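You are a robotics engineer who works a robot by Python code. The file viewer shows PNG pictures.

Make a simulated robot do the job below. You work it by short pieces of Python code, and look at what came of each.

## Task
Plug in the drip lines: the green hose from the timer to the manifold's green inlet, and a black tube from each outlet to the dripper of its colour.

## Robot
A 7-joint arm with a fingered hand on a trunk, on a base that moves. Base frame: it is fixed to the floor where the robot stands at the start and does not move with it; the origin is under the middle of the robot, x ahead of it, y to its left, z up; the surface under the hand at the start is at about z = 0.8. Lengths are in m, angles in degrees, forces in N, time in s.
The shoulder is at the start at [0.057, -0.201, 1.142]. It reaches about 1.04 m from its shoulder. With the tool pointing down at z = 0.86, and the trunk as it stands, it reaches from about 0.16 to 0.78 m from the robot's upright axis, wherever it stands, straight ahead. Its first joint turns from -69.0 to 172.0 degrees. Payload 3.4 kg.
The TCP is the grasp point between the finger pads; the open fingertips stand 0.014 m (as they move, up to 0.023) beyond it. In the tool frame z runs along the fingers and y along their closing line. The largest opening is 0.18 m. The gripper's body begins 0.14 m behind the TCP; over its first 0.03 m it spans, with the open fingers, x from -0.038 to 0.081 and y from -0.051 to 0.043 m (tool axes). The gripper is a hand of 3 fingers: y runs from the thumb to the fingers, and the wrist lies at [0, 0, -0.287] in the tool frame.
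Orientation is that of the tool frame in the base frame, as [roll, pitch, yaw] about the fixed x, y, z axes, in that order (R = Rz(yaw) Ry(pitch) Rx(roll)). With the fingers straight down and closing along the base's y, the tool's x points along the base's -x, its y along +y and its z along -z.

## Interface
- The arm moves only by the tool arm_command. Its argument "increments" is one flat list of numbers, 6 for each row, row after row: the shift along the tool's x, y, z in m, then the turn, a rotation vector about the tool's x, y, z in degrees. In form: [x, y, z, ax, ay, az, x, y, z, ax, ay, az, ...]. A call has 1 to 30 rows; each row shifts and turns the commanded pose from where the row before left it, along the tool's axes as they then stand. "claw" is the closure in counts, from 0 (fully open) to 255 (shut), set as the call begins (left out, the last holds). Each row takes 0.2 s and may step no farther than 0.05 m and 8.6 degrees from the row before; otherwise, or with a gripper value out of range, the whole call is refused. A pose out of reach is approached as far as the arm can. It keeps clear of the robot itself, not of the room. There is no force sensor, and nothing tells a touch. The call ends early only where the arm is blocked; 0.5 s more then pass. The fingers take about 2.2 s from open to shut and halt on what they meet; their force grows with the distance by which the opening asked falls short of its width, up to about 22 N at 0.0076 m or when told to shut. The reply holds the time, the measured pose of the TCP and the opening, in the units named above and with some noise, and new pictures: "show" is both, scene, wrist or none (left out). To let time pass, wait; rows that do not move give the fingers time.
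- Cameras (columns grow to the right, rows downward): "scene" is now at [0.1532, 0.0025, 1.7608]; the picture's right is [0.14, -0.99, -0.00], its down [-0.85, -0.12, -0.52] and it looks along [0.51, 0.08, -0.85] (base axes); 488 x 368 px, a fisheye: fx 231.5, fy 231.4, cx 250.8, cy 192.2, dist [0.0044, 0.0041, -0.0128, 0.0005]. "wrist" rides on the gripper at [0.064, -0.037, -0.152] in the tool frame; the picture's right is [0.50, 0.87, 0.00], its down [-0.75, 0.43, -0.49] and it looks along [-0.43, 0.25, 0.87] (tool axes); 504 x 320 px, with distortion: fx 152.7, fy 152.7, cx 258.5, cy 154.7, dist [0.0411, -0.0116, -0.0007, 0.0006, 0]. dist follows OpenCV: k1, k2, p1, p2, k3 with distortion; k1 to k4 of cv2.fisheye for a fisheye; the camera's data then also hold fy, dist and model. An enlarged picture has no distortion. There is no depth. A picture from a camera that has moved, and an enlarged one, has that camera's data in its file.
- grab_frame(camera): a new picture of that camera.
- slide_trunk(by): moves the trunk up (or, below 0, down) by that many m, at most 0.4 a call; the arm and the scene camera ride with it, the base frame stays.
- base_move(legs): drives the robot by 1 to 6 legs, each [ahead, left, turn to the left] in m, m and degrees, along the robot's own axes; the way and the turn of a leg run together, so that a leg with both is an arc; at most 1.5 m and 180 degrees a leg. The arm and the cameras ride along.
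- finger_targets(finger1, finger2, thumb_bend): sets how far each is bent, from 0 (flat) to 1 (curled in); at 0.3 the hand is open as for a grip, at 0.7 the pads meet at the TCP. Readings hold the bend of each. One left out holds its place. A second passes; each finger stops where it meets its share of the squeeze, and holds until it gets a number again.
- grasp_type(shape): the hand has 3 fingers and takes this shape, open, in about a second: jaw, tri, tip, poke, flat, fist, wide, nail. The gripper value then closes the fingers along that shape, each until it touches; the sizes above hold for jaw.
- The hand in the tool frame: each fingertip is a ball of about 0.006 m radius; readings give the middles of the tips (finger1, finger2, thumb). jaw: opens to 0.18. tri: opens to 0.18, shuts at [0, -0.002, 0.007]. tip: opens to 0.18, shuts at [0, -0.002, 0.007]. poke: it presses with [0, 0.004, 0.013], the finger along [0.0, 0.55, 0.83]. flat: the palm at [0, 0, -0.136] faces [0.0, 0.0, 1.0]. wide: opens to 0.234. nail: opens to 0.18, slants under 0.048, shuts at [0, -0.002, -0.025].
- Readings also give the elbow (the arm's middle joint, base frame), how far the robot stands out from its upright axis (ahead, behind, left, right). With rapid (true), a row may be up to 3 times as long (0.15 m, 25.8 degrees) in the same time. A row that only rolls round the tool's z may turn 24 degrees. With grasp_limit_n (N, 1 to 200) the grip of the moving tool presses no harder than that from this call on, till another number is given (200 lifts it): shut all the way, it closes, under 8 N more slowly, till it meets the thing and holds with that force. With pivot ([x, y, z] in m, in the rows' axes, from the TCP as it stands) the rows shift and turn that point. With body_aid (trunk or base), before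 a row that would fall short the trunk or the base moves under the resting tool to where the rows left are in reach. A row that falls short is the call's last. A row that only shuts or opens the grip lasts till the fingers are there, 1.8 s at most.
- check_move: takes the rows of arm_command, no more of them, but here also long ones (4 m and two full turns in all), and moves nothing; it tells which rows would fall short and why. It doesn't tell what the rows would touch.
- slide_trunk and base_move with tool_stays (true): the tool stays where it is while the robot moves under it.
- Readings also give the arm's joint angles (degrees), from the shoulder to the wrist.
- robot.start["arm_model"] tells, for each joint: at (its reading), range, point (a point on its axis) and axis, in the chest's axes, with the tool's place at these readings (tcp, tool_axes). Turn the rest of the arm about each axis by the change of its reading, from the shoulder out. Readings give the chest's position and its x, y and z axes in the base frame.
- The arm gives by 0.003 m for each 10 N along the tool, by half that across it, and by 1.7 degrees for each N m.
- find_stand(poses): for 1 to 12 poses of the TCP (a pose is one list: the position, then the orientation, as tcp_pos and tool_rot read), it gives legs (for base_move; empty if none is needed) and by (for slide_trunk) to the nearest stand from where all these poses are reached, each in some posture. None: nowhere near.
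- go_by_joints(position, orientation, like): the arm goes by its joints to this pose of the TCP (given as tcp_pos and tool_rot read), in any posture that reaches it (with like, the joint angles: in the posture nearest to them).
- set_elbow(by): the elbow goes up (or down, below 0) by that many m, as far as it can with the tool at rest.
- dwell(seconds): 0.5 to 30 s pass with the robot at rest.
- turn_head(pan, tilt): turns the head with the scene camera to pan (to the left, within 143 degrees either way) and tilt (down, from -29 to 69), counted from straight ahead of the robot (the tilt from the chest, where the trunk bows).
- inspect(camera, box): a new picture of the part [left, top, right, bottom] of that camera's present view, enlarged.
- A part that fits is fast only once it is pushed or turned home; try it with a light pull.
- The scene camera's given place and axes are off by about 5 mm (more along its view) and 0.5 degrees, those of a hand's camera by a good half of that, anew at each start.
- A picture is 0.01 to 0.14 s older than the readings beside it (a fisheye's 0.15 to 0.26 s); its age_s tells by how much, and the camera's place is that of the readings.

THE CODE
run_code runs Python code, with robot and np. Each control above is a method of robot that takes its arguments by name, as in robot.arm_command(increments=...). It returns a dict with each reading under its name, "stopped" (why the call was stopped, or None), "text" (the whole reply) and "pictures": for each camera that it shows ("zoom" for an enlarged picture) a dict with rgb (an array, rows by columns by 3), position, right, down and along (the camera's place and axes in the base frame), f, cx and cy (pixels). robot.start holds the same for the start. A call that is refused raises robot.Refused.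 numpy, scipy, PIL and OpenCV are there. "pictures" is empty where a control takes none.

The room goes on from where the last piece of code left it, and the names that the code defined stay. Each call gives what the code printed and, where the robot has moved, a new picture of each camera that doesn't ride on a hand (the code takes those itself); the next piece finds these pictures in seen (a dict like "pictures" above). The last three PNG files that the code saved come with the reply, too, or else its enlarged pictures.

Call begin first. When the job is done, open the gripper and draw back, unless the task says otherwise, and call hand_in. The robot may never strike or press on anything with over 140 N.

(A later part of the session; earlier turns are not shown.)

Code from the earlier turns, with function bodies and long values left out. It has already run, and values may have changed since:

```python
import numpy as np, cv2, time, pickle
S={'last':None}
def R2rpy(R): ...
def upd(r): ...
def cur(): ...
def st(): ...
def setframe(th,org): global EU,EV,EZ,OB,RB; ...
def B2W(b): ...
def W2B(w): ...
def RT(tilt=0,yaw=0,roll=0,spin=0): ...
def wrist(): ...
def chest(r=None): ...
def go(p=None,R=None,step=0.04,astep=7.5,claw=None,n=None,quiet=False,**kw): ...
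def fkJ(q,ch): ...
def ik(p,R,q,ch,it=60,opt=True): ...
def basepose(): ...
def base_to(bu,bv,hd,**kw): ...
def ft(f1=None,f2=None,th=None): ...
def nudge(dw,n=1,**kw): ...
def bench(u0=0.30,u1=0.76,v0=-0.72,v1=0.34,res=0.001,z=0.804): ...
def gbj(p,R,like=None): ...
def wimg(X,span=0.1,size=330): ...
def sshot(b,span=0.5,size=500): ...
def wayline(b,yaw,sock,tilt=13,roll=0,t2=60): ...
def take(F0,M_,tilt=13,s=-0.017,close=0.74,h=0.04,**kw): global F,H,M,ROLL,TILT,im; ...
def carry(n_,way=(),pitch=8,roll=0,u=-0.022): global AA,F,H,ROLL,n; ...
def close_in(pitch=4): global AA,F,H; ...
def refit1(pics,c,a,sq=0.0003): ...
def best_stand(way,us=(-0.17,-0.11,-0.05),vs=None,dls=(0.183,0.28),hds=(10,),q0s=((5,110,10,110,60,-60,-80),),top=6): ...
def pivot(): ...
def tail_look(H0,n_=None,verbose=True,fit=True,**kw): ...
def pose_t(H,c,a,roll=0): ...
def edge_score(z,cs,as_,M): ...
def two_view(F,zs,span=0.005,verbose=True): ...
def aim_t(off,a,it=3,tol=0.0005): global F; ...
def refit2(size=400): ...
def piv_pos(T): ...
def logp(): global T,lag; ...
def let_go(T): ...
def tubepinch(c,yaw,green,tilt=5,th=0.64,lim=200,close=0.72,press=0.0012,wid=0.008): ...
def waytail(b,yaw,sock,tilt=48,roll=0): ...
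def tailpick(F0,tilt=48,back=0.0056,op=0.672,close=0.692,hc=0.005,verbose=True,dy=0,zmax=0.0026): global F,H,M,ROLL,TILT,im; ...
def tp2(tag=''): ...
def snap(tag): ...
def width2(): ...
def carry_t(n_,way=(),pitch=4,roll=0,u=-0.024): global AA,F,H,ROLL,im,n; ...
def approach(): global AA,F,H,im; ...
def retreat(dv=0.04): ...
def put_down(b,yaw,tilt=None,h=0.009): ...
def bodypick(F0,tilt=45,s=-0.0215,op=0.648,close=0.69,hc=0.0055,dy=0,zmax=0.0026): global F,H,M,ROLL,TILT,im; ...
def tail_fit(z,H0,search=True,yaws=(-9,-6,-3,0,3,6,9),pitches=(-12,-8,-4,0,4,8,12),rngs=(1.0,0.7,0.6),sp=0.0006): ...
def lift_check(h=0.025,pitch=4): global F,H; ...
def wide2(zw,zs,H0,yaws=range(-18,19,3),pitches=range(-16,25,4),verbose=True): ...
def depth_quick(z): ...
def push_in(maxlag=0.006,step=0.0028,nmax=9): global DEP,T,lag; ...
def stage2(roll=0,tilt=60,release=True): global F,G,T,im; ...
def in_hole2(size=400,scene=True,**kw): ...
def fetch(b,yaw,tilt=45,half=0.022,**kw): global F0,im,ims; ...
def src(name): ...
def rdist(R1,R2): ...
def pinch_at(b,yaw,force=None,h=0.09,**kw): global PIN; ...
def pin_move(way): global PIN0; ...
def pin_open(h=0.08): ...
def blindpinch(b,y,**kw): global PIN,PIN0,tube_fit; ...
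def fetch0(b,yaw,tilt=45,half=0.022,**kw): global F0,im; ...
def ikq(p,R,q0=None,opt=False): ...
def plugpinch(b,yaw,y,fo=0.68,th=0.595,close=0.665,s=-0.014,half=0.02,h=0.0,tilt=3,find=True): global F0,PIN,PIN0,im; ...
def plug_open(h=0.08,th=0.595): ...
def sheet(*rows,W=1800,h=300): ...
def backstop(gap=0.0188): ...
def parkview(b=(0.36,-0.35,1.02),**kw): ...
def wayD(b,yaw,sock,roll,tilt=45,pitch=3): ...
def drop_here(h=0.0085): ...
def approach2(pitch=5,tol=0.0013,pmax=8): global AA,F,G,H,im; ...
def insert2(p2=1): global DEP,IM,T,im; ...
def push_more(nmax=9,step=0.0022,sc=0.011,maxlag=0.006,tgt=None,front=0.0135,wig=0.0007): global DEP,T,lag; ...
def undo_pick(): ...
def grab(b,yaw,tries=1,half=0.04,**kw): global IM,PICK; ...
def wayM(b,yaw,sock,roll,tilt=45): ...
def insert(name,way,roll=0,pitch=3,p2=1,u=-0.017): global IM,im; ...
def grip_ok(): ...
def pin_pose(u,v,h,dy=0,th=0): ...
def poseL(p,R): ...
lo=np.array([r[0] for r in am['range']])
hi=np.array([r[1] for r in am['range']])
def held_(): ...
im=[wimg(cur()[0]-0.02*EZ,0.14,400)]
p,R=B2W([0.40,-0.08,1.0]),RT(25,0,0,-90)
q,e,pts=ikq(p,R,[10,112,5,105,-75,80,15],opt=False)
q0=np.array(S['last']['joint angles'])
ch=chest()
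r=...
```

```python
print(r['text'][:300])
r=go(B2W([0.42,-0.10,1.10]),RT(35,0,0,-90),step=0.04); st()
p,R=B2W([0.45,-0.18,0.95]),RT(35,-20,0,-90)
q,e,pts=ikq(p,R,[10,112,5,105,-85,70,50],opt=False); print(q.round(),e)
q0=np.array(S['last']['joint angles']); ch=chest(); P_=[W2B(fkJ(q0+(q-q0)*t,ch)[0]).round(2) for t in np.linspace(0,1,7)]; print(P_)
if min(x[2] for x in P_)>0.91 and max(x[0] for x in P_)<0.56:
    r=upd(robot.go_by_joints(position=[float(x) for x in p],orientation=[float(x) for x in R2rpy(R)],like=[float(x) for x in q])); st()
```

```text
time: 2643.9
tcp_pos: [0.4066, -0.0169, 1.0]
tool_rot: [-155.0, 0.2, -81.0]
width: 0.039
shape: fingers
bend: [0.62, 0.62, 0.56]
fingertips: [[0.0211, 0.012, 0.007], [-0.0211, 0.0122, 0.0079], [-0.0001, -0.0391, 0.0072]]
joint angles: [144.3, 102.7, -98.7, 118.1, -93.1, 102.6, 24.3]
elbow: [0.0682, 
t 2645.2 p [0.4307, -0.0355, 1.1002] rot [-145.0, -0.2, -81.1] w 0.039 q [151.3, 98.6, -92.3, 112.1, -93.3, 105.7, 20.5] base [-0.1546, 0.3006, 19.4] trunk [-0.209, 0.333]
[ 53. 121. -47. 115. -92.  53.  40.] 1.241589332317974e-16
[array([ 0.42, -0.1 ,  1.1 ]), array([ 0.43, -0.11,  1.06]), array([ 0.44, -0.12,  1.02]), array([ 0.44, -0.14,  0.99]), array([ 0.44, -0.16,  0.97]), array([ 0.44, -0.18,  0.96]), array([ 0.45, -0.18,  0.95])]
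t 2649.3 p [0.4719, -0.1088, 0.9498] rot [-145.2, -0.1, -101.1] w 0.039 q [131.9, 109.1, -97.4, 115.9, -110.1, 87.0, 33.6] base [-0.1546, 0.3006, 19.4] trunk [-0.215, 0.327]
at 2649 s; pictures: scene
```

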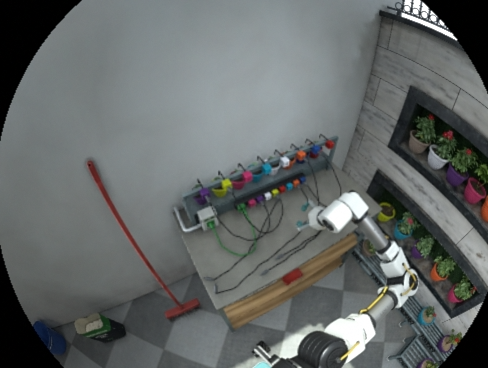

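```python
p,R=cur(); q=np.array(S['last']['joint angles']); ch=chest()
for sgn in (-1,1):
    qq=q.copy()
    for k in range(9):
        qs=qq.copy(); qs[0]+=sgn*22; qs[2]-=sgn*15; qq,e,pts=ik(p,R,np.clip(qs,lo,hi),ch,it=60,opt=False); print(sgn,qq.round(),'%.3f'%e,pts[3].round(3))
        if e>0.002: break
r=upd(robot.set_elbow(by=0.1)); print(r['stopped'],r['text'][-300:]); st(); print(S['last']['elbow'])
```

```text
-1 [ 112.  108.  -84.  114. -107.   80.   35.] 0.000 [ 0.014 -0.253  1.095]
-1 [  92.  110.  -70.  114. -103.   73.   37.] 0.000 [ 0.005 -0.254  1.134]
-1 [ 74. 113. -58. 114. -99.  66.  39.] 0.000 [-0.002 -0.249  1.18 ]
-1 [ 57. 118. -49. 114. -94.  56.  40.] 0.000 [-0.005 -0.236  1.233]
-1 [ 45. 123. -45. 114. -90.  48.  41.] 0.000 [-0.003 -0.216  1.28 ]
-1 [ 38. 128. -43. 114. -86.  41.  40.] 0.000 [ 0.001 -0.198  1.313]
-1 [ 33. 131. -43. 114. -82.  36.  39.] 0.000 [ 0.006 -0.182  1.337]
-1 [ 30. 134. -43. 114. -79.  32.  38.] 0.000 [ 0.01  -0.168  1.355]
-1 [ 27. 136. -44. 114. -76.  29.  37.] 0.000 [ 0.015 -0.156  1.368]
1 [ 151.  111. -111.  115. -114.   93.   30.] 0.000 [ 0.04  -0.238  1.017]
1 [ 167.  115. -121.  116. -119.  100.   26.] 0.000 [ 0.059 -0.222  0.978]
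1 [ 170.  116. -122.  116. -120.  101.   25.] 0.000 [ 0.063 -0.217  0.969]
1 [ 170.  116. -122.  116. -120.  101.   25.] 0.000 [ 0.063 -0.217  0.969]
1 [ 170.  116. -122.  116. -120.  101.   25.] 0.000 [ 0.063 -0.217  0.969]
1 [ 170.  116. -122.  116. -120.  101.   25.] 0.000 [ 0.063 -0.217  0.969]
1 [ 170.  116. -122.  116. -120.  101.   25.] 0.000 [ 0.063 -0.217  0.969]
1 [ 170.  116. -122.  116. -120.  101.   25.] 0.000 [ 0.063 -0.217  0.969]
1 [ 170.  116. -122.  116. -120.  101.   25.] 0.000 [ 0.063 -0.217  0.969]
None 0571]
trunk travel left (down, up): [-0.221, 0.322]
robot x, y, heading: [-0.1546, 0.3006, 19.4]
stands out: [0.497, 0.285, 0.27, 0.653]
chest position: [-0.1054, 0.3104, 1.1152]
chest axes: [[0.9311, 0.3265, -0.1628], [-0.3299, 0.944, 0.0063], [0.1557, 0.0478, 0.9866]]
head pan, tilt: [-40.0, 48.0]
t 2651.0 p [0.472, -0.1088, 0.9496] rot [-145.2, -0.1, -101.1] w 0.039 q [131.9, 109.2, -97.4, 115.9, -110.1, 87.0, 33.5] base [-0.1546, 0.3006, 19.4] trunk [-0.221, 0.322]
[0.025, -0.2497, 1.0571]
at 2651 s; pictures: scene
```

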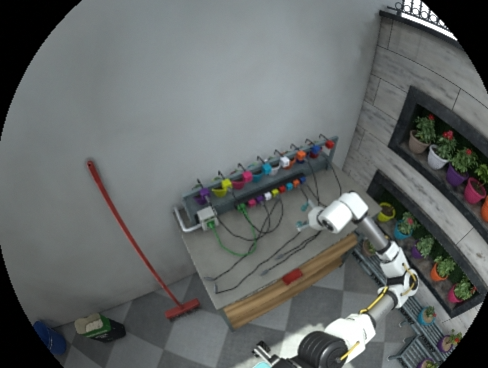

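```python
r=go(B2W([0.47,-0.05,1.02]),RT(35,-20,0,-90),step=0.03); st(); print(S['last']['elbow'])
r=upd(robot.set_elbow(by=0.1)); st(); print(S['last']['elbow'])
r=go(B2W([0.5,0.1,1.02]),RT(35,-30,0,-90),step=0.03); st(); print(S['last']['elbow'])
r=upd(robot.set_elbow(by=0.1)); st(); print(S['last']['elbow'])
```

```text
t 2652.7 p [0.4731, 0.0247, 1.0202] rot [-145.2, -0.1, -101.1] w 0.039 q [132.2, 89.6, -91.0, 120.3, -104.7, 98.7, 55.0] base [-0.1546, 0.3006, 19.4] trunk [-0.213, 0.33]
[0.1341, -0.2191, 1.1241]
t 2656.2 p [0.4731, 0.0244, 1.0199] rot [-145.2, -0.1, -101.1] w 0.039 q [131.3, 89.7, -91.8, 120.4, -105.2, 97.7, 55.2] base [-0.1546, 0.3005, 19.4] trunk [-0.213, 0.33]
[0.1302, -0.2225, 1.1282]
t 2658.1 p [0.4789, 0.1747, 1.0206] rot [-144.8, 0.2, -110.9] w 0.039 q [127.4, 61.7, -92.0, 117.1, -104.4, 105.6, 88.5] base [-0.1546, 0.3005, 19.4] trunk [-0.213, 0.33]
[0.2614, -0.1107, 1.2043]
t 2659.8 p [0.4788, 0.1749, 1.0204] rot [-144.8, 0.2, -110.9] w 0.039 q [159.9, 53.9, -132.6, 116.7, -93.1, 86.0, 91.6] base [-0.1547, 0.3005, 19.4] trunk [-0.213, 0.33]
[0.2098, -0.1007, 1.3057]
at 2660 s; pictures: scene
```

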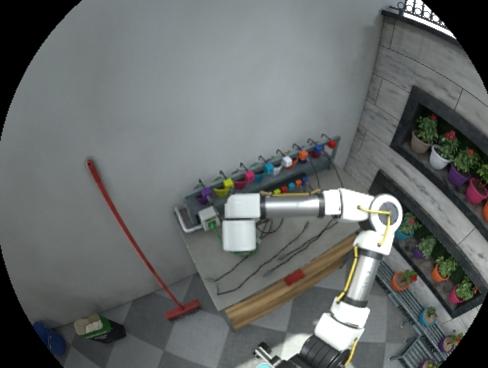

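```python
r=upd(robot.set_elbow(by=-0.08)); 
r=go(B2W([0.44,-0.08,1.06]),RT(35,-20,0,-90),step=0.03); st()
p,R=B2W([0.5,0.12,1.02]),RT(35,-30,0,-90)
q,e,pts=ikq(p,R,[-20,120,47,117,-93,86,92],opt=False); print(q.round(),e)
q0=np.array(S['last']['joint angles']); ch=chest(); P_=[W2B(fkJ(q0+(q-q0)*t,ch)[0]).round(2) for t in np.linspace(0,1,7)]; print(P_)
if min(x[2] for x in P_)>0.91 and max(x[0] for x in P_)<0.58:
    try: r=upd(robot.go_by_joints(position=[float(x) for x in p],orientation=[float(x) for x in R2rpy(R)],like=[float(x) for x in q]))
    except Exception as ex: print(ex)
    st()
```

```text
t 2663.2 p [0.4468, -0.0108, 1.058] rot [-145.2, 0.2, -101.3] w 0.039 q [145.2, 92.7, -93.1, 119.1, -101.4, 106.7, 48.9] base [-0.1546, 0.3005, 19.4] trunk [-0.206, 0.337]
[-21. 129.  49. 115. -92.  86.  93.] 4.835766090340504e-16
[array([ 0.44, -0.08,  1.06]), array([ 0.42, -0.11,  1.03]), array([ 0.4 , -0.15,  1.04]), array([ 0.4 , -0.16,  1.07]), array([ 0.43, -0.12,  1.1 ]), array([ 0.48, -0.02,  1.09]), array([0.5 , 0.12, 1.02])]
t 2670.2 p [0.476, 0.1967, 1.0201] rot [-145.1, 0.0, -111.2] w 0.039 q [112.1, 58.1, -81.0, 116.5, -110.1, 109.3, 90.5] base [-0.1546, 0.3006, 19.4] trunk [-0.206, 0.337]
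at 2670 s; pictures: scene
```

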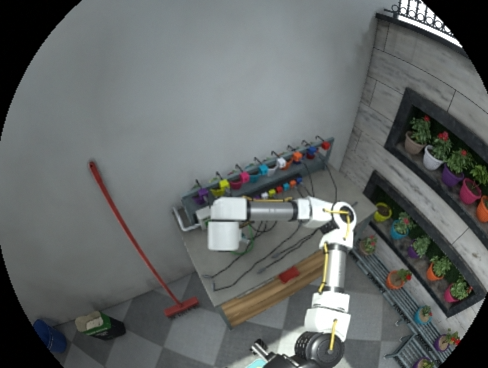

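```python
print(r['stopped']); print(r['text'][:200]); print(r['text'][-400:]); print([k for k in r])
import dis
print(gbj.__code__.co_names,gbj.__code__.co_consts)
Q0F=((130,70,-100,110,-100,90,90),(130,70,-100,110,80,-90,-90),(110,90,-90,110,-100,80,30))
res=best_stand(wayM((0.58,-0.26),-50,'Mcyan',-14),us=(-0.17,-0.11),vs=(0.15,0.24,0.32),dls=(0.2,),q0s=Q0F,top=6)
```

```text
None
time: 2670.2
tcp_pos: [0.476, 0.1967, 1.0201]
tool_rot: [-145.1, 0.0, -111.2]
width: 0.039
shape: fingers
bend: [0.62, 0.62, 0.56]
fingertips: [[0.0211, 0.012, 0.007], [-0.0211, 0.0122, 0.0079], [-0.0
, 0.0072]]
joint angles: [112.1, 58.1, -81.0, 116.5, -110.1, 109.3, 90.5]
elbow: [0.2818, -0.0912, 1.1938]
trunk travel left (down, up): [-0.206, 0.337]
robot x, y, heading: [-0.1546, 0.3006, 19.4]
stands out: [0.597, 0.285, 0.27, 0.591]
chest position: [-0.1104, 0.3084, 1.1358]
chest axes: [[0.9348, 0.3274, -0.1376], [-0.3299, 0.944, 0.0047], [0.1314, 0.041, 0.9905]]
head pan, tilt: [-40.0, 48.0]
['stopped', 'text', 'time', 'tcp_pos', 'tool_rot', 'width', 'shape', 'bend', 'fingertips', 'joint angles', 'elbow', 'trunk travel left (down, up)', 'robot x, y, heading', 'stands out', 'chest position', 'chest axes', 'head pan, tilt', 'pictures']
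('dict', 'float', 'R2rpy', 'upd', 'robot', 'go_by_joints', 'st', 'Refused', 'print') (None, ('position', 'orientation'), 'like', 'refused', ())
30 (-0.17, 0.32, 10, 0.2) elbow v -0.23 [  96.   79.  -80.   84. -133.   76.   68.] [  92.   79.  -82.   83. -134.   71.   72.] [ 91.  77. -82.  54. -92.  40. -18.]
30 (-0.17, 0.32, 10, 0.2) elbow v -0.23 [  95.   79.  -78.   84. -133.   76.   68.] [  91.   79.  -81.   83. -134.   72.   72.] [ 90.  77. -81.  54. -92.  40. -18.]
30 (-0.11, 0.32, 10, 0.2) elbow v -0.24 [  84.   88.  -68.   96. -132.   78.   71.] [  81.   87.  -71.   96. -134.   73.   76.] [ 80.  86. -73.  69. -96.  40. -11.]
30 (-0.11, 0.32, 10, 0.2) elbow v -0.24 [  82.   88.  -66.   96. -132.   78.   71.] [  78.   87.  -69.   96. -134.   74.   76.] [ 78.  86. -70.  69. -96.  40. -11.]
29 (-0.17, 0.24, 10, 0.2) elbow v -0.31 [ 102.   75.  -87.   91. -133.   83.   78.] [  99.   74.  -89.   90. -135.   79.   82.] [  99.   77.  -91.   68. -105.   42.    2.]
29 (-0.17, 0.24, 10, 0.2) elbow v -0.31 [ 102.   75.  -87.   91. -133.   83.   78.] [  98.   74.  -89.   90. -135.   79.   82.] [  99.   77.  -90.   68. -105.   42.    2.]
at 2670 s; pictures: none, as the robot has not moved
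```

```python
import inspect,glob,re,os
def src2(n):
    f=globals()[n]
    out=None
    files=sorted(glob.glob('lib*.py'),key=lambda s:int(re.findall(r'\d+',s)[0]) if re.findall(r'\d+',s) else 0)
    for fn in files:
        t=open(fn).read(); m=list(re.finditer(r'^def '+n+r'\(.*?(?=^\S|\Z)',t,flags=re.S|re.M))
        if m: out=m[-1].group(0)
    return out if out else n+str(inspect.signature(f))
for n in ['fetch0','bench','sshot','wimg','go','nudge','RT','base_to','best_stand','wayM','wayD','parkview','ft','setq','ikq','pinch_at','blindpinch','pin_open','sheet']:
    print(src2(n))
```

```text
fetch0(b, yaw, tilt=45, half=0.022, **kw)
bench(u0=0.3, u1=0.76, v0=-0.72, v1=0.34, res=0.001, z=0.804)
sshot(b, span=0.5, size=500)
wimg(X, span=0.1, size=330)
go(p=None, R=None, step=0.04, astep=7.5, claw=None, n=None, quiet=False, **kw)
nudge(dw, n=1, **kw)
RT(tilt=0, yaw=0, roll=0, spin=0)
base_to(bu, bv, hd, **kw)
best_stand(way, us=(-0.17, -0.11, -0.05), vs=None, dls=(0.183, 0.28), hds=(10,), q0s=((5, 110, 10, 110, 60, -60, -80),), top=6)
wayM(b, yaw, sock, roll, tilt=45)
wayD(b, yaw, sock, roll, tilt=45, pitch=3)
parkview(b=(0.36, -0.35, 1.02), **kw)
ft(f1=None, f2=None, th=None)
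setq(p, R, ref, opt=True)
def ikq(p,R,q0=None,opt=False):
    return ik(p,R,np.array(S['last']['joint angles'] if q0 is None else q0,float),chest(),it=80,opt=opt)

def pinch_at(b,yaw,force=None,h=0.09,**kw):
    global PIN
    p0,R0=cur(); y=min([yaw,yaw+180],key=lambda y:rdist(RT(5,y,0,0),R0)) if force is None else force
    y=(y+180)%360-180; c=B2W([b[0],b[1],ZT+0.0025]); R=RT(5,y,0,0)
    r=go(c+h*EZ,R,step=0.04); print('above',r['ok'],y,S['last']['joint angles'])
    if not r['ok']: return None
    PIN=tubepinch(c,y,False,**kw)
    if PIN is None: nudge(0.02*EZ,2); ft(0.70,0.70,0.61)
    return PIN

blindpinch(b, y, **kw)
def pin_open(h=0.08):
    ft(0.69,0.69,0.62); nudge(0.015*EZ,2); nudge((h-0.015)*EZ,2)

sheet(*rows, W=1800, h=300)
at 2670 s; pictures: none, as the robot has not moved
```

```python
print(os.getcwd(),os.listdir('.')[:80])
st()
x=bench(); print(type(x))
sheet([x],h=470)
```

```text
/workdir/runs/start0 ['lib33.py', 'now.json', 'lib13.py', '.link', 'lib35.py', 'lib9.py', 'lib3.py', 'lib34.py', 'lib32.py', 'a9.png', 'sA.png', '.new', 'lib12.py', 'lib27.py', 'lib40.py', 'lib23.py', 'lib18.py', 'a.png', 'lib4.py', 'lib42.py', '.mark', 'lib8.py', 'lib29.py', 'lib24.py', 'lib39.py', 'c.png', 's.png', 'h.png', 'lib43.py', 'sB.png', 'lib11.py', 'w.png', 'lib31.py', 'lib21.py', '.shown', 'z1.png', 'lib10.py', 'a10.png', 'lib6.py', 'd.png', 'lib15.py', 'lib44.py', 'lib36.py', 'lib30.py', 'lib20.py', 'lib14.py', 'lib2.py', 'printed.txt', 'lib5.py', 'lib25.py', 'lib26.py', 'lib28.py', 'lib7.py', 'pics', 'lib16.py', 'lib46.py', 'z2.png', 'lib1.py', 'lib41.py', 'lib37.py', 'o.png', 'f.png', 'lib38.py', 'lib17.py', 'lib45.py', 'lib22.py', 'lib19.py', 'b.png']
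t 2670.2 p [0.476, 0.1967, 1.0201] rot [-145.1, 0.0, -111.2] w 0.039 q [112.1, 58.1, -81.0, 116.5, -110.1, 109.3, 90.5] base [-0.1546, 0.3006, 19.4] trunk [-0.206, 0.337]
<class 'numpy.ndarray'>
at 2670 s; pictures: o.png
```

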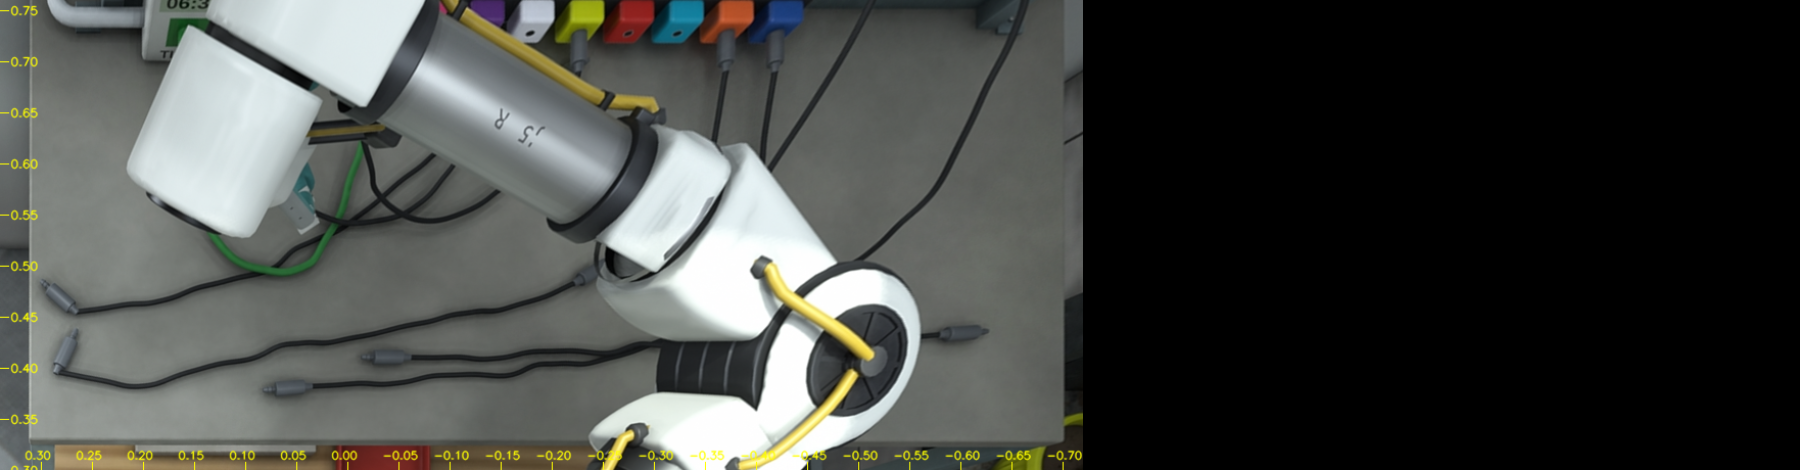

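```python
R=RT(45,-55,0,-90); p=B2W([0.45,-0.15,0.96])
print(ikq(p,R))
r=go(p,R,step=0.04); print(r['ok']); st()
for q0 in ([8,90,8,100,-110,80,80],[-6,120,10,103,-109,83,105]):
    print(ikq(p,R,q0))
print([ (j['range']) for j in robot.start['arm_model']['joints']] if 'joints' in robot.start['arm_model'] else robot.start['arm_model'])
```

```text
(array([ 108.1352,   90.6347,  -87.5114,  123.6445, -128.9468,  103.9737,   88.6559]), np.float64(2.0939176742665819e-16), array([[-0.0543,  0.1994,  1.1337],
       [-0.0295,  0.1287,  1.1337],
       [ 0.0073,  0.0193,  1.1333],
       [ 0.1231, -0.226 ,  1.1397],
       [ 0.2153, -0.1567,  1.1648],
       [ 0.327 ,  0.0676,  1.163 ],
       [ 0.354 ,  0.0396,  1.1241]]))
True
t 2672.9 p [0.4675, -0.0796, 0.9588] rot [-134.9, 0.2, -136.2] w 0.039 q [110.0, 90.4, -86.2, 124.6, -128.0, 106.3, 88.3] base [-0.1546, 0.3006, 19.4] trunk [-0.233, 0.309]
(array([   2.2863,   86.2605,   23.4625,  124.2519, -130.5545,  108.2548,   84.7635]), np.float64(2.6982304435153943e-16), array([[-0.0508,  0.2004,  1.1221],
       [-0.026 ,  0.1297,  1.1219],
       [ 0.0112,  0.0207,  1.1143],
       [ 0.1273, -0.2243,  1.1057],
       [ 0.2171, -0.1566,  1.1414],
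       [ 0.327 ,  0.0676,  1.163 ],
       [ 0.354 ,  0.0396,  1.1241]]))
(array([  11.2621,  113.982 ,   -3.518 ,  122.4613, -114.9419,   83.8545,  102.0755]), np.float64(1.614328148062426e-16), array([[-0.0508,  0.2004,  1.1221],
       [-0.026 ,  0.1297,  1.1219],
       [ 0.0066,  0.0293,  1.1687],
       [ 0.1134, -0.1952,  1.2772],
       [ 0.2114, -0.1311,  1.2628],
       [ 0.3271,  0.0676,  1.163 ],
       [ 0.354 ,  0.0396,  1.1241]]))
{'at': [2.8, 147.09, 21.21, 110.74, -32.87, 79.7, 119.0], 'range': [[-66.0, 170.0], [-23.0, 147.0], [-147.0, 147.0], [2.0, 144.0], [-164.0, 164.0], [-115.0, 115.0], [-172.0, 172.0]], 'point': [[0.0171, -0.1214, 0.0008], [0.0171, -0.1963, 0.0011], [0.0121, -0.2586, 0.0982], [0.03, -0.3943, 0.3324], [0.1388, -0.353, 0.3524], [0.3188, -0.18, 0.3309], [0.3258, -0.1803, 0.2764]], 'axis': [[-0.0005, -1.0, 0.004], [-0.9987, 0.0003, -0.0512], [-0.0433, -0.5399, 0.8406], [-0.3869, 0.7848, 0.4841], [0.8767, 0.4758, -0.0705], [-0.48, 0.8747, -0.0668], [0.1273, -0.0058, -0.9918]], 'slides': [False, False, False, False, False, False, False], 'tcp': [0.3553, -0.1817, 0.0461], 'tool_axes': [[-0.9919, 0.0003, -0.1273], [0.001, 1.0, -0.0057], [0.1273, -0.0058, -0.9918]]}
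at 2673 s; pictures: scene
```

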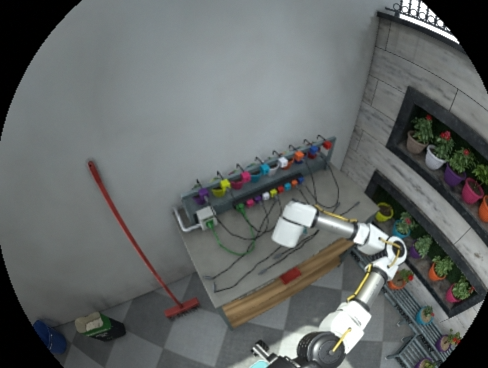

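```python
l=S['last']
try:
    r=robot.go_by_joints(position=l['tcp_pos'],orientation=l['tool_rot'],like=[10,90,14,124.6,-128,106.3,88.3]); print(r['text'][:600]); upd(r); st()
except robot.Refused as e: print('refused',e)
```

```text
time: 2678.1
tcp_pos: [0.4675, -0.0788, 0.9579]
tool_rot: [-134.9, 0.2, -136.0]
width: 0.039
shape: fingers
bend: [0.62, 0.62, 0.56]
fingertips: [[0.0211, 0.012, 0.007], [-0.0211, 0.0122, 0.0079], [-0.0001, -0.0391, 0.0072]]
joint angles: [112.8, 91.9, -80.2, 125.6, -125.5, 109.6, 84.8]
elbow: [0.1292, -0.2244, 1.0972]
trunk travel left (down, up): [-0.233, 0.309]
robot x, y, heading: [-0.1546, 0.3006, 19.4]
stands out: [0.498, 0.285, 0.27, 0.664]
chest position: [-0.0946, 0.3135, 1.0934]
chest axes: [[0.9254, 0.3246, -0.1956], [-0.3299, 0.944, 0.0059], [0.1866, 0.0591, 0.9807]]
head pan, tilt
t 2678.1 p [0.4675, -0.0788, 0.9579] rot [-134.9, 0.2, -136.0] w 0.039 q [112.8, 91.9, -80.2, 125.6, -125.5, 109.6, 84.8] base [-0.1546, 0.3006, 19.4] trunk [-0.233, 0.309]
at 2678 s; pictures: scene
```

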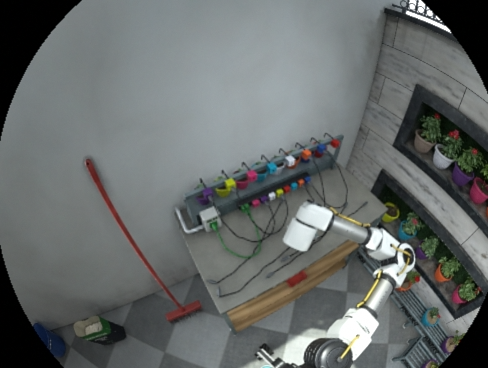

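```python
R=cur()[1]
r=go(B2W([0.47,-0.05,0.98]),R,step=0.04); st(); print(S['last']['elbow'])
r=robot.set_elbow(by=-0.14); upd(r); print(r['stopped']); st(); print(S['last']['elbow'])
```

```text
t 2679.5 p [0.4729, 0.0204, 0.9797] rot [-134.9, 0.2, -136.0] w 0.039 q [117.3, 74.4, -89.7, 123.5, -121.9, 116.5, 100.1] base [-0.1545, 0.3004, 19.4] trunk [-0.199, 0.344]
[0.2207, -0.1627, 1.1531]
None
t 2680.0 p [0.4731, 0.0208, 0.9799] rot [-135.0, 0.3, -136.0] w 0.039 q [117.3, 74.3, -89.6, 123.5, -121.8, 116.6, 100.1] base [-0.1546, 0.3005, 19.4] trunk [-0.219, 0.323]
[0.2198, -0.1687, 1.1519]
at 2680 s; pictures: scene
```

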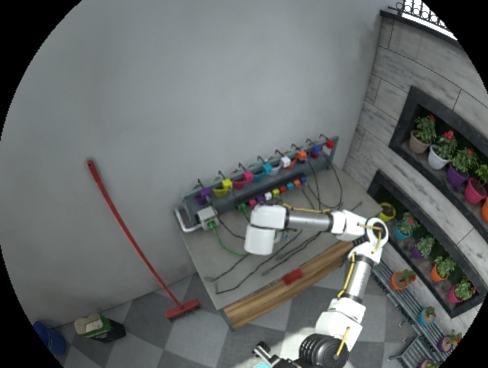

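```python
p=B2W([0.52,-0.03,1.0])
for y in (-20,0,20):
    print(y,ikq(p,RT(45,y,0,-90))[0].round())
r=go(p,RT(45,0,0,-90),step=0.04); st(); print(S['last']['elbow'])
r=robot.set_elbow(by=-0.14); upd(r); print(r['stopped']); st(); print(S['last']['elbow'])
```

```text
-20 [ 120.   87.  -88.  123. -118.   88.   62.]
0 [ 120.   97.  -89.  120. -106.   72.   34.]
20 [119. 102. -91. 111. -88.  63.   1.]
t 2682.3 p [0.5177, 0.0504, 1.0005] rot [-135.0, -0.1, -81.2] w 0.039 q [116.9, 96.8, -84.1, 121.2, -106.0, 73.5, 35.6] base [-0.1546, 0.3006, 19.4] trunk [-0.219, 0.323]
[0.0911, -0.2355, 1.1054]
None
t 2684.6 p [0.5171, 0.0502, 1.0025] rot [-134.8, 0.0, -81.4] w 0.039 q [113.8, 97.2, -65.7, 120.7, -99.4, 81.2, 33.3] base [-0.1543, 0.3006, 19.4] trunk [-0.215, 0.327]
[0.1116, -0.2289, 1.0565]
at 2685 s; pictures: scene
```

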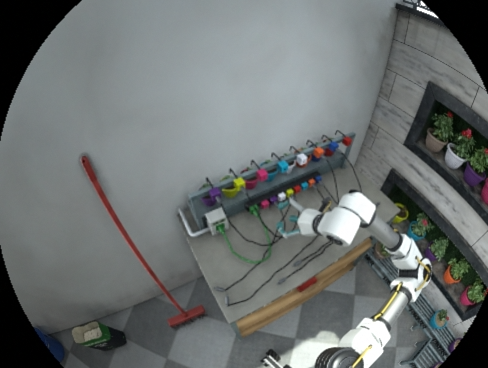

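```python
p=B2W([0.52,0.20,1.04])
print(ikq(p,RT(45,0,0,-90))[0].round())
r=go(p,RT(45,0,0,-90),step=0.04); st(); print(S['last']['elbow'])
r=robot.set_elbow(by=-0.14); upd(r); print(r['stopped']); st(); print(S['last']['elbow'])
```

```text
[ 118.   58.  -63.  123. -108.  104.   66.]
t 2686.4 p [0.4843, 0.2804, 1.0397] rot [-135.3, 0.0, -81.0] w 0.039 q [119.9, 58.3, -66.0, 122.6, -107.2, 103.1, 66.8] base [-0.1545, 0.3003, 19.4] trunk [-0.165, 0.377]
[0.3107, -0.0815, 1.1253]
None
t 2687.6 p [0.4841, 0.2814, 1.0401] rot [-135.3, 0.0, -81.0] w 0.039 q [100.5, 51.6, -42.1, 123.4, -115.4, 115.8, 61.3] base [-0.1546, 0.3006, 19.4] trunk [-0.165, 0.377]
[0.3375, -0.0475, 1.0601]
at 2688 s; pictures: scene
```

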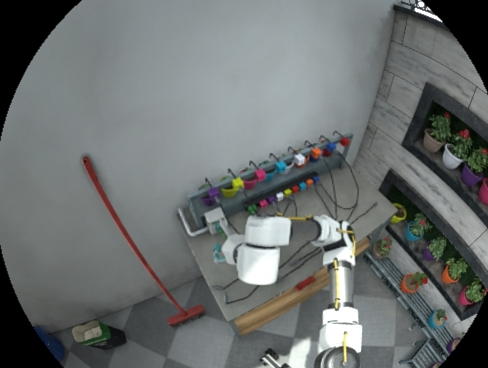

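```python
p=B2W([0.52,0.20,1.08])
for t,y in ((45,20),(65,20),(70,35),(80,20)):
    print(t,y,ikq(p,RT(t,y,0,-90))[0].round())
r=go(p,RT(70,25,0,-90),step=0.04); st(); print(S['last']['elbow'])
r=robot.set_elbow(by=-0.12); upd(r); print(r['stopped']); st(); print(S['last']['elbow'])
```

```text
45 20 [  98.   60.  -34.  118. -103.  103.   38.]
65 20 [  85.   75.  -29.  134. -111.   78.   45.]
70 35 [ 68.  94. -28. 129. -93.  41.  22.]
80 20 [  76.   87.  -30.  144. -130.   58.   60.]
t 2689.2 p [0.4823, 0.2752, 1.0794] rot [-109.9, 0.0, -56.2] w 0.039 q [82.5, 84.4, -34.9, 135.8, -111.5, 59.9, 43.5] base [-0.1548, 0.3005, 19.4] trunk [-0.172, 0.371]
[0.1807, -0.201, 1.067]
None
t 2690.9 p [0.482, 0.274, 1.0797] rot [-109.9, 0.0, -56.2] w 0.039 q [52.9, 65.0, 3.4, 136.1, -114.9, 78.3, 32.7] base [-0.1545, 0.3006, 19.3] trunk [-0.172, 0.371]
[0.2339, -0.1474, 0.9553]
at 2691 s; pictures: scene
```

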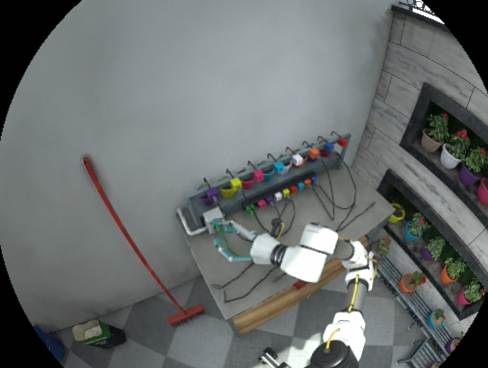

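```python
r=go(B2W([0.50,0.05,1.08]),RT(65,20,0,-90),step=0.04); st(); print(S['last']['elbow'])
r=go(B2W([0.50,-0.05,1.06]),RT(55,10,0,-90),step=0.04); st(); print(S['last']['elbow'])
```

```text
t 2692.2 p [0.4867, 0.1298, 1.0793] rot [-114.9, 0.3, -60.7] w 0.039 q [23.1, 61.3, 42.6, 128.6, -103.5, 85.8, 12.3] base [-0.1546, 0.3006, 19.4] trunk [-0.179, 0.363]
[0.1598, -0.1714, 0.9086]
t 2693.4 p [0.5032, 0.0261, 1.0588] rot [-125.3, -0.3, -71.5] w 0.039 q [18.0, 63.6, 49.4, 120.5, -106.9, 96.3, 9.2] base [-0.1546, 0.3005, 19.4] trunk [-0.188, 0.355]
[0.1408, -0.1875, 0.9304]
at 2693 s; pictures: scene
```

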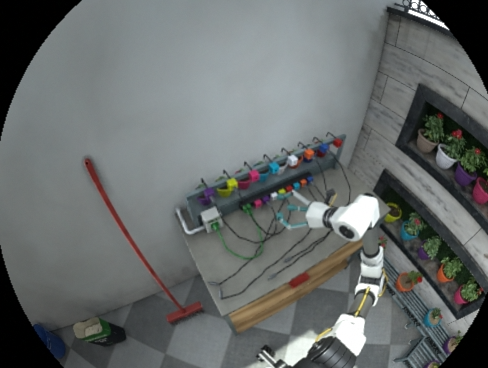

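```python
r=robot.set_elbow(by=0.15); upd(r); print(r['stopped']); st(); print(S['last']['elbow'])
r=robot.set_elbow(by=0.15); upd(r); print(r['stopped']); st(); print(S['last']['elbow'])
sheet([bench()],h=470)
```

```text
None
t 2696.4 p [0.5027, 0.0257, 1.059] rot [-125.2, -0.4, -71.6] w 0.039 q [-46.2, 72.5, 85.5, 120.9, -98.4, 66.8, 14.8] base [-0.1546, 0.3005, 19.4] trunk [-0.188, 0.355]
[0.0338, -0.2469, 1.0652]
None
t 2697.3 p [0.5028, 0.0259, 1.0593] rot [-125.2, -0.5, -71.6] w 0.039 q [-46.2, 72.5, 85.5, 120.9, -98.4, 66.9, 14.8] base [-0.1546, 0.3006, 19.4] trunk [-0.223, 0.319]
[0.0338, -0.2469, 1.0652]
at 2697 s; pictures: scene, o.png
```

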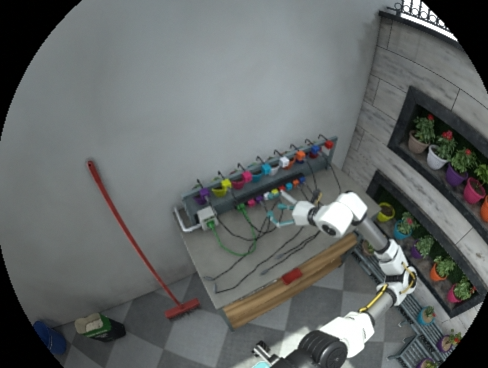

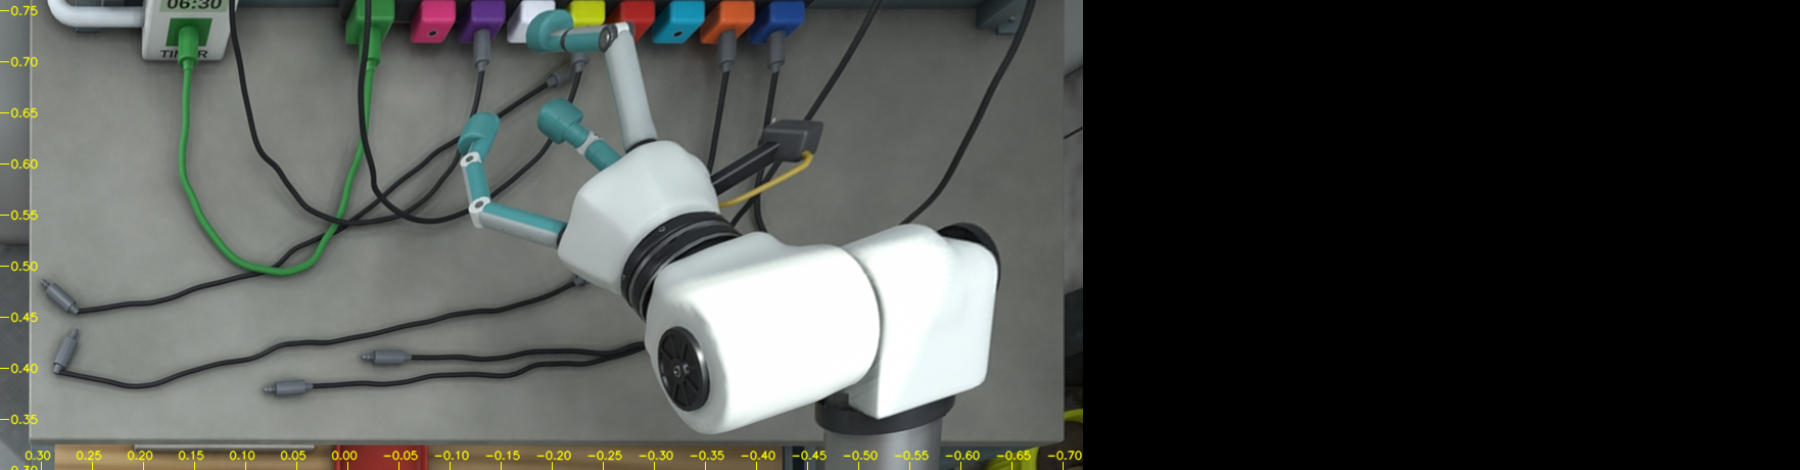

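```python
r=go(B2W([0.47,-0.18,0.98]),RT(45,-45,0,-90),step=0.04); st(); print(S['last']['elbow'])
r=robot.set_elbow(by=0.12); upd(r); print(r['stopped']); st(); print(S['last']['elbow'])
```

```text
t 2699.6 p [0.4902, -0.105, 0.9789] rot [-135.0, 0.3, -126.1] w 0.039 q [-49.1, 82.0, 83.3, 122.1, -125.9, 99.9, 68.3] base [-0.1545, 0.3006, 19.4] trunk [-0.215, 0.327]
[0.0907, -0.2355, 1.0888]
None
t 2700.8 p [0.4902, -0.1049, 0.9788] rot [-135.1, 0.2, -126.0] w 0.039 q [-50.1, 82.1, 82.7, 122.1, -126.3, 99.0, 68.9] base [-0.1546, 0.3006, 19.4] trunk [-0.215, 0.327]
[0.0909, -0.2349, 1.0963]
at 2701 s; pictures: scene
```

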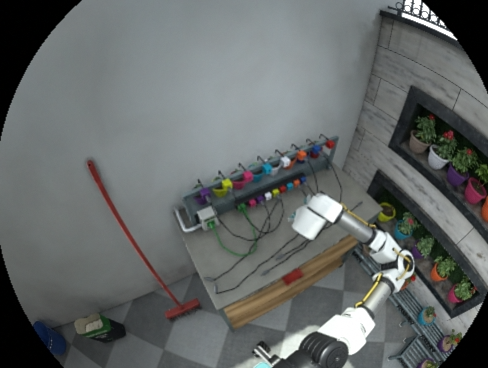

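```python
r=go(B2W([0.52,0.08,1.0]),RT(40,-15,0,-90),step=0.04); st(); print(S['last']['elbow'])
r=robot.set_elbow(by=0.12); upd(r); print(r['stopped']); st(); print(S['last']['elbow'])
```

```text
t 2702.7 p [0.502, 0.1597, 1.0041] rot [-139.9, -0.2, -96.2] w 0.039 q [-44.2, 108.8, 77.3, 122.3, -108.3, 91.3, 72.7] base [-0.1545, 0.3007, 19.4] trunk [-0.211, 0.331]
[0.2171, -0.1566, 1.185]
None
t 2704.6 p [0.5021, 0.159, 1.0021] rot [-139.9, -0.1, -96.1] w 0.039 q [-8.9, 121.0, 32.5, 121.9, -99.6, 71.6, 78.2] base [-0.1547, 0.3005, 19.4] trunk [-0.211, 0.331]
[0.1769, -0.1369, 1.2972]
at 2705 s; pictures: scene
```

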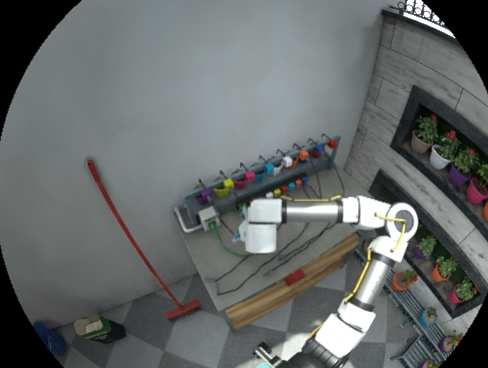

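```python
print(basepose())
for y in (-55,125):
    for b,dy in (((0.495,-0.24),0),((0.60,-0.26),10)):
        q=ikq(B2W([b[0],b[1],0.815]),RT(3,y+dy,0,0),[-6,120,10,103,-109,83,105]); print(y,b,q[0].round(),round(q[1],4))
        q=ikq(B2W([b[0],b[1],0.815]),RT(3,y+dy,0,0),[8,80,9,103,-71,59,-40]); print(y,b,q[0].round(),round(q[1],4))
r=go(B2W([0.47,-0.16,0.96]),RT(25,-30,0,-90),step=0.04); st()
w=wrist(); sheet([w['rgb'],bench(0.33,0.76,-0.5,0.0)],h=600)
```

```text
[-0.1065  0.3208 10.53  ]
-55 (0.495, -0.24) [-21.  99.  20.  70. -81.  80. 139.] 0.0
-55 (0.495, -0.24) [  64.   85.  -49.   70.  -97.   92. -172.] 0.2535
-55 (0.6, -0.26) [-56. 118.  34.  39. -57.  76. 114.] 0.0
-55 (0.6, -0.26) [  95.   67.  -78.   38.  -98.   90. -172.] 0.376
125 (0.495, -0.24) [  45.   74.  -13.   63. -110.  106.  -47.] 0.0
125 (0.495, -0.24) [-27. 105.  16.  63. -67.  79. -48.] 0.0
125 (0.6, -0.26) [-64. 125.  25.  24. -38.  83. -76.] 0.0
125 (0.6, -0.26) [-61. 127.  10.  26. -25.  81. -78.] 0.0
t 2706.5 p [0.4895, -0.086, 0.9594] rot [-155.1, 0.0, -110.9] w 0.039 q [8.3, 77.6, 37.7, 107.4, -113.7, 109.6, 42.0] base [-0.1547, 0.3006, 19.4] trunk [-0.203, 0.339]
at 2706 s; pictures: scene, o.png
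```

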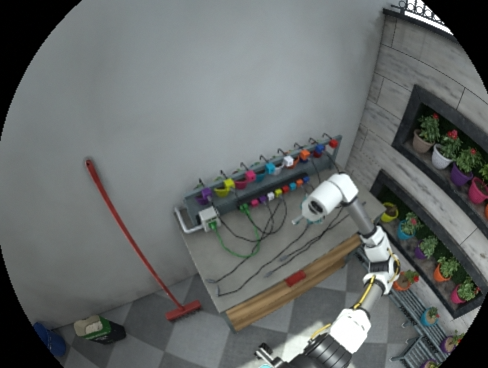

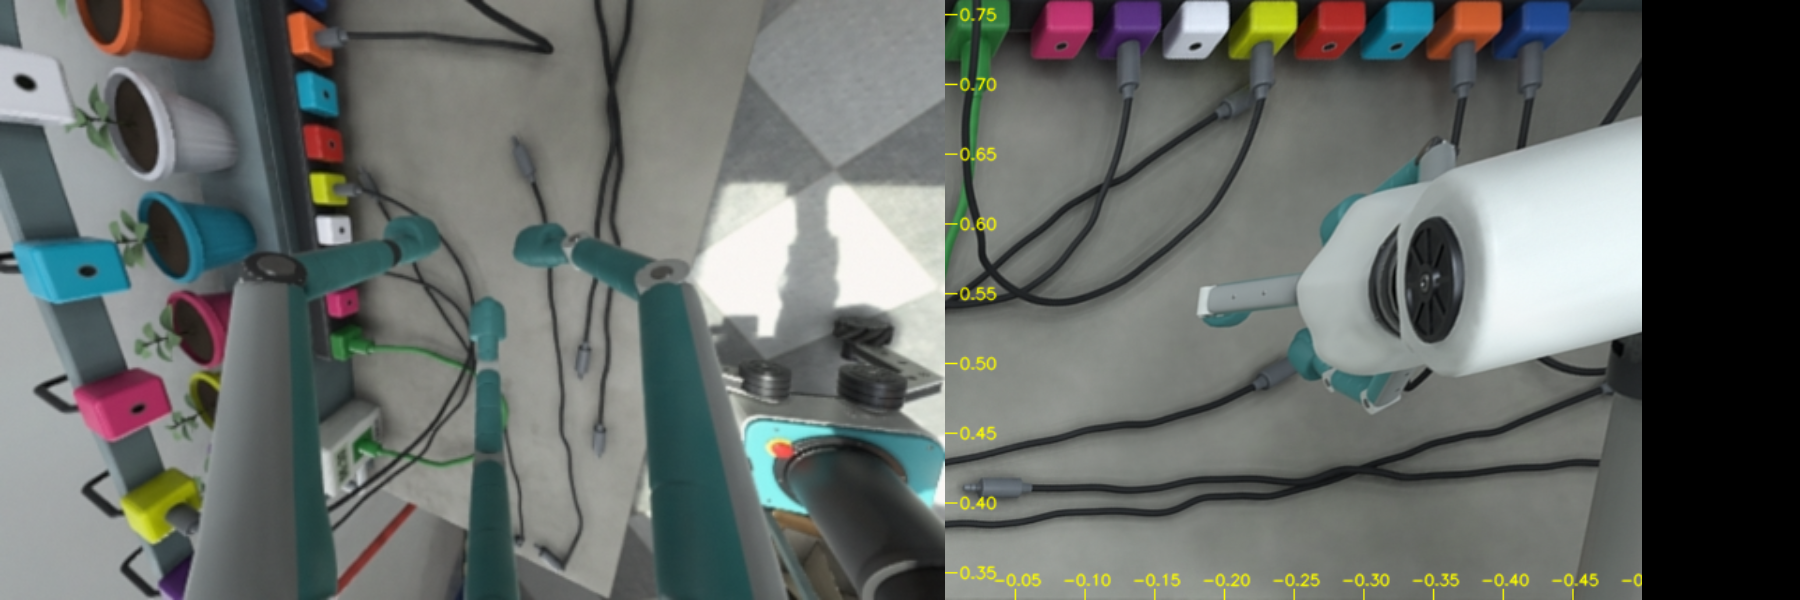

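```python
print(Q0F)
o=best_stand(wayM((0.58,-0.26),-45,'Mcyan',-14),us=(-0.17,-0.11,-0.05),vs=(0.14,0.2,0.26,0.32),dls=(0.2,),q0s=((-6,120,10,103,-109,83,105),(8,80,9,103,-110,80,60)),top=8)
```

```text
((130, 70, -100, 110, -100, 90, 90), (130, 70, -100, 110, 80, -90, -90), (110, 90, -90, 110, -100, 80, 30))
38 (-0.11, 0.32, 10, 0.2) elbow v -0.23 [   3.  104.   -1.   96. -121.   62.   76.] [  -7.  102.    4.   96. -126.   59.   80.] [-20. 100.  11.  69. -80.  29. -11.]
37 (-0.11, 0.26, 10, 0.2) elbow v -0.30 [  -9.  109.    9.  102. -121.   65.   86.] [ -18.  109.   12.  101. -125.   62.   92.] [-16. 106.   5.  78. -91.  27.   8.]
36 (-0.05, 0.32, 10, 0.2) elbow v -0.25 [  32.  107.  -31.  106. -122.   62.   79.] [  30.  103.  -33.  106. -128.   60.   84.] [ 26. 102. -36.  80. -84.  26.  -6.]
33 (-0.11, 0.32, 10, 0.2) elbow v -0.24 [   3.   88.   13.   97. -131.   74.   66.] [  -7.   95.   11.   96. -129.   64.   76.] [  28.   78.   -5.   69. -109.   50.  -14.]
29 (-0.17, 0.32, 10, 0.2) elbow v -0.23 [  75.   81.  -55.   86. -133.   74.   61.] [  71.   80.  -58.   85. -135.   70.   65.] [  74.   75.  -57.   54. -100.   44.  -18.]
28 (-0.17, 0.26, 10, 0.2) elbow v -0.29 [  86.   78.  -67.   91. -134.   80.   69.] [  82.   78.  -70.   91. -136.   75.   73.] [  83.   77.  -70.   65. -106.   45.   -3.]
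28 (-0.17, 0.2, 10, 0.2) elbow v -0.35 [  97.   74.  -80.   96. -134.   84.   77.] [  93.   74.  -82.   95. -136.   80.   81.] [  94.   76.  -84.   73. -112.   46.   10.]
27 (-0.11, 0.26, 10, 0.2) elbow v -0.30 [  57.   85.  -39.  103. -134.   82.   71.] [  54.   85.  -42.  103. -137.   78.   76.] [  55.   85.  -42.   78. -109.   46.    2.]
at 2706 s; pictures: none, as the robot has not moved
```

```python
base_to(-0.10,0.27,10); print(basepose())
r=robot.set_elbow(by=0.15); upd(r); st(); print(S['last']['elbow'])
r=go(B2W([0.50,-0.22,0.90]),RT(3,-55,0,0),step=0.04); print(r['ok']); st()
sheet([wrist()['rgb'],bench(0.33,0.76,-0.5,0.0)],h=600)
```

```text
base [-0.0978  0.2684 10.33  ]
[-0.096   0.2588 10.43  ]
t 2712.4 p [0.5017, -0.1355, 0.9624] rot [-154.9, -0.1, -111.2] w 0.039 q [-35.3, 83.6, 70.2, 107.2, -107.3, 99.0, 46.5] base [-0.1393, 0.249, 19.2] trunk [-0.204, 0.338]
[0.1172, -0.2838, 1.0928]
True
t 2716.1 p [0.5297, -0.1441, 0.8964] rot [-179.9, 2.8, 133.8] w 0.039 q [-39.6, 97.4, 56.7, 80.0, -89.3, 96.4, 151.3] base [-0.1401, 0.2472, 19.2] trunk [-0.218, 0.324]
at 2716 s; pictures: scene, o.png
```

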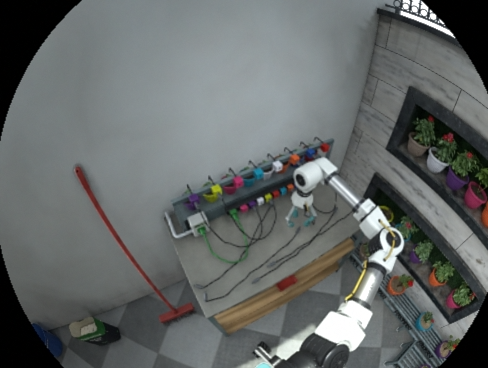

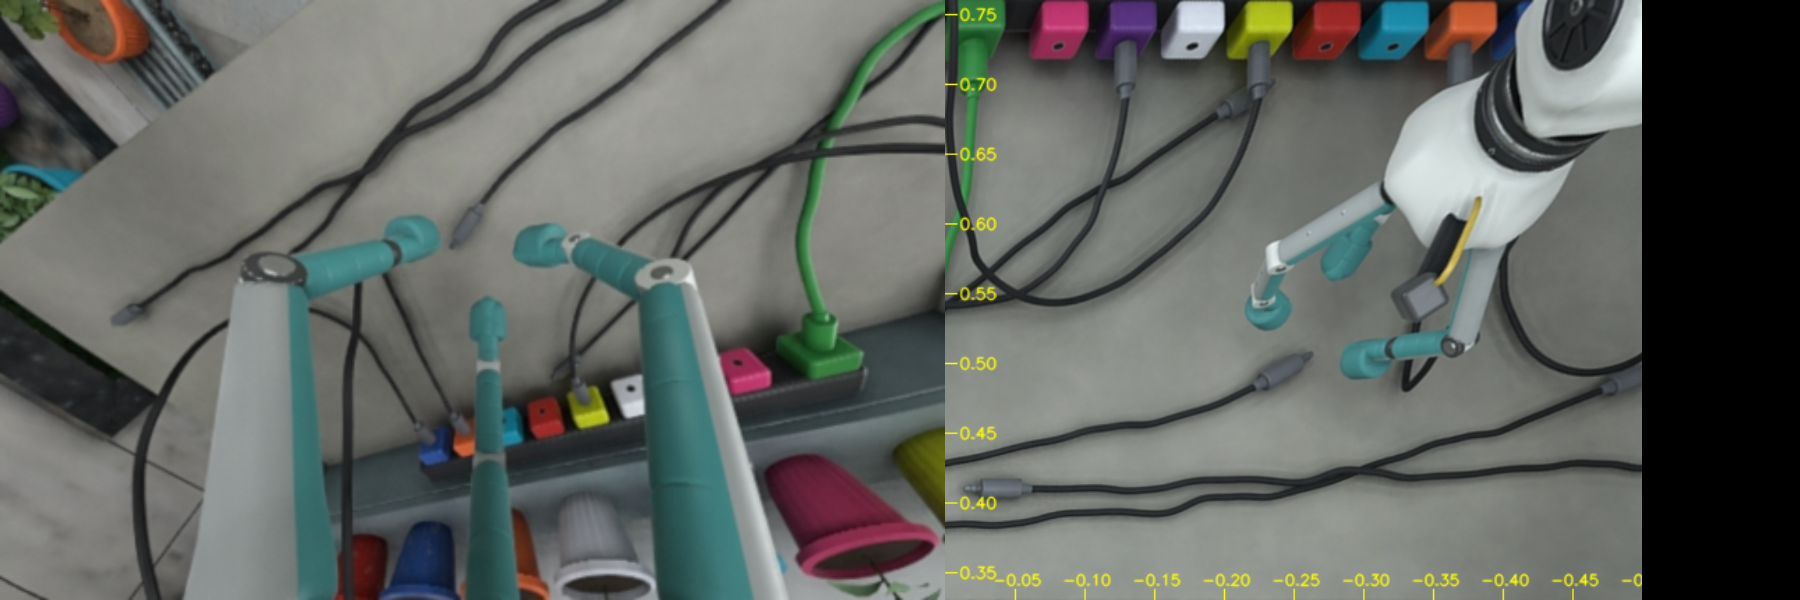

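```python
P=plugpinch((0.495,-0.24),-55,-55,close=0.675); print(P); st(); sheet(im)
```

```text
plug [ 0.4926 -0.2392  0.8088] -60 sc 2.02 [82]
z 0.3 0.3
width 20.7 [ 10.5   4.6   7.4 -10.2   4.7   7.5  -0.2 -16.    7.9] [0.68, 0.68, 0.66]
(array([ 0.5243, -0.1559,  0.8086]), np.float64(-59.69662471491114))
t 2723.4 p [0.5284, -0.152, 0.816] rot [179.6, 3.0, 129.4] w 0.0085 q [-41.3, 94.2, 52.9, 82.1, -90.4, 88.8, 155.4] base [-0.1402, 0.2472, 19.2] trunk [-0.198, 0.344]
at 2724 s; pictures: scene, o.png
```

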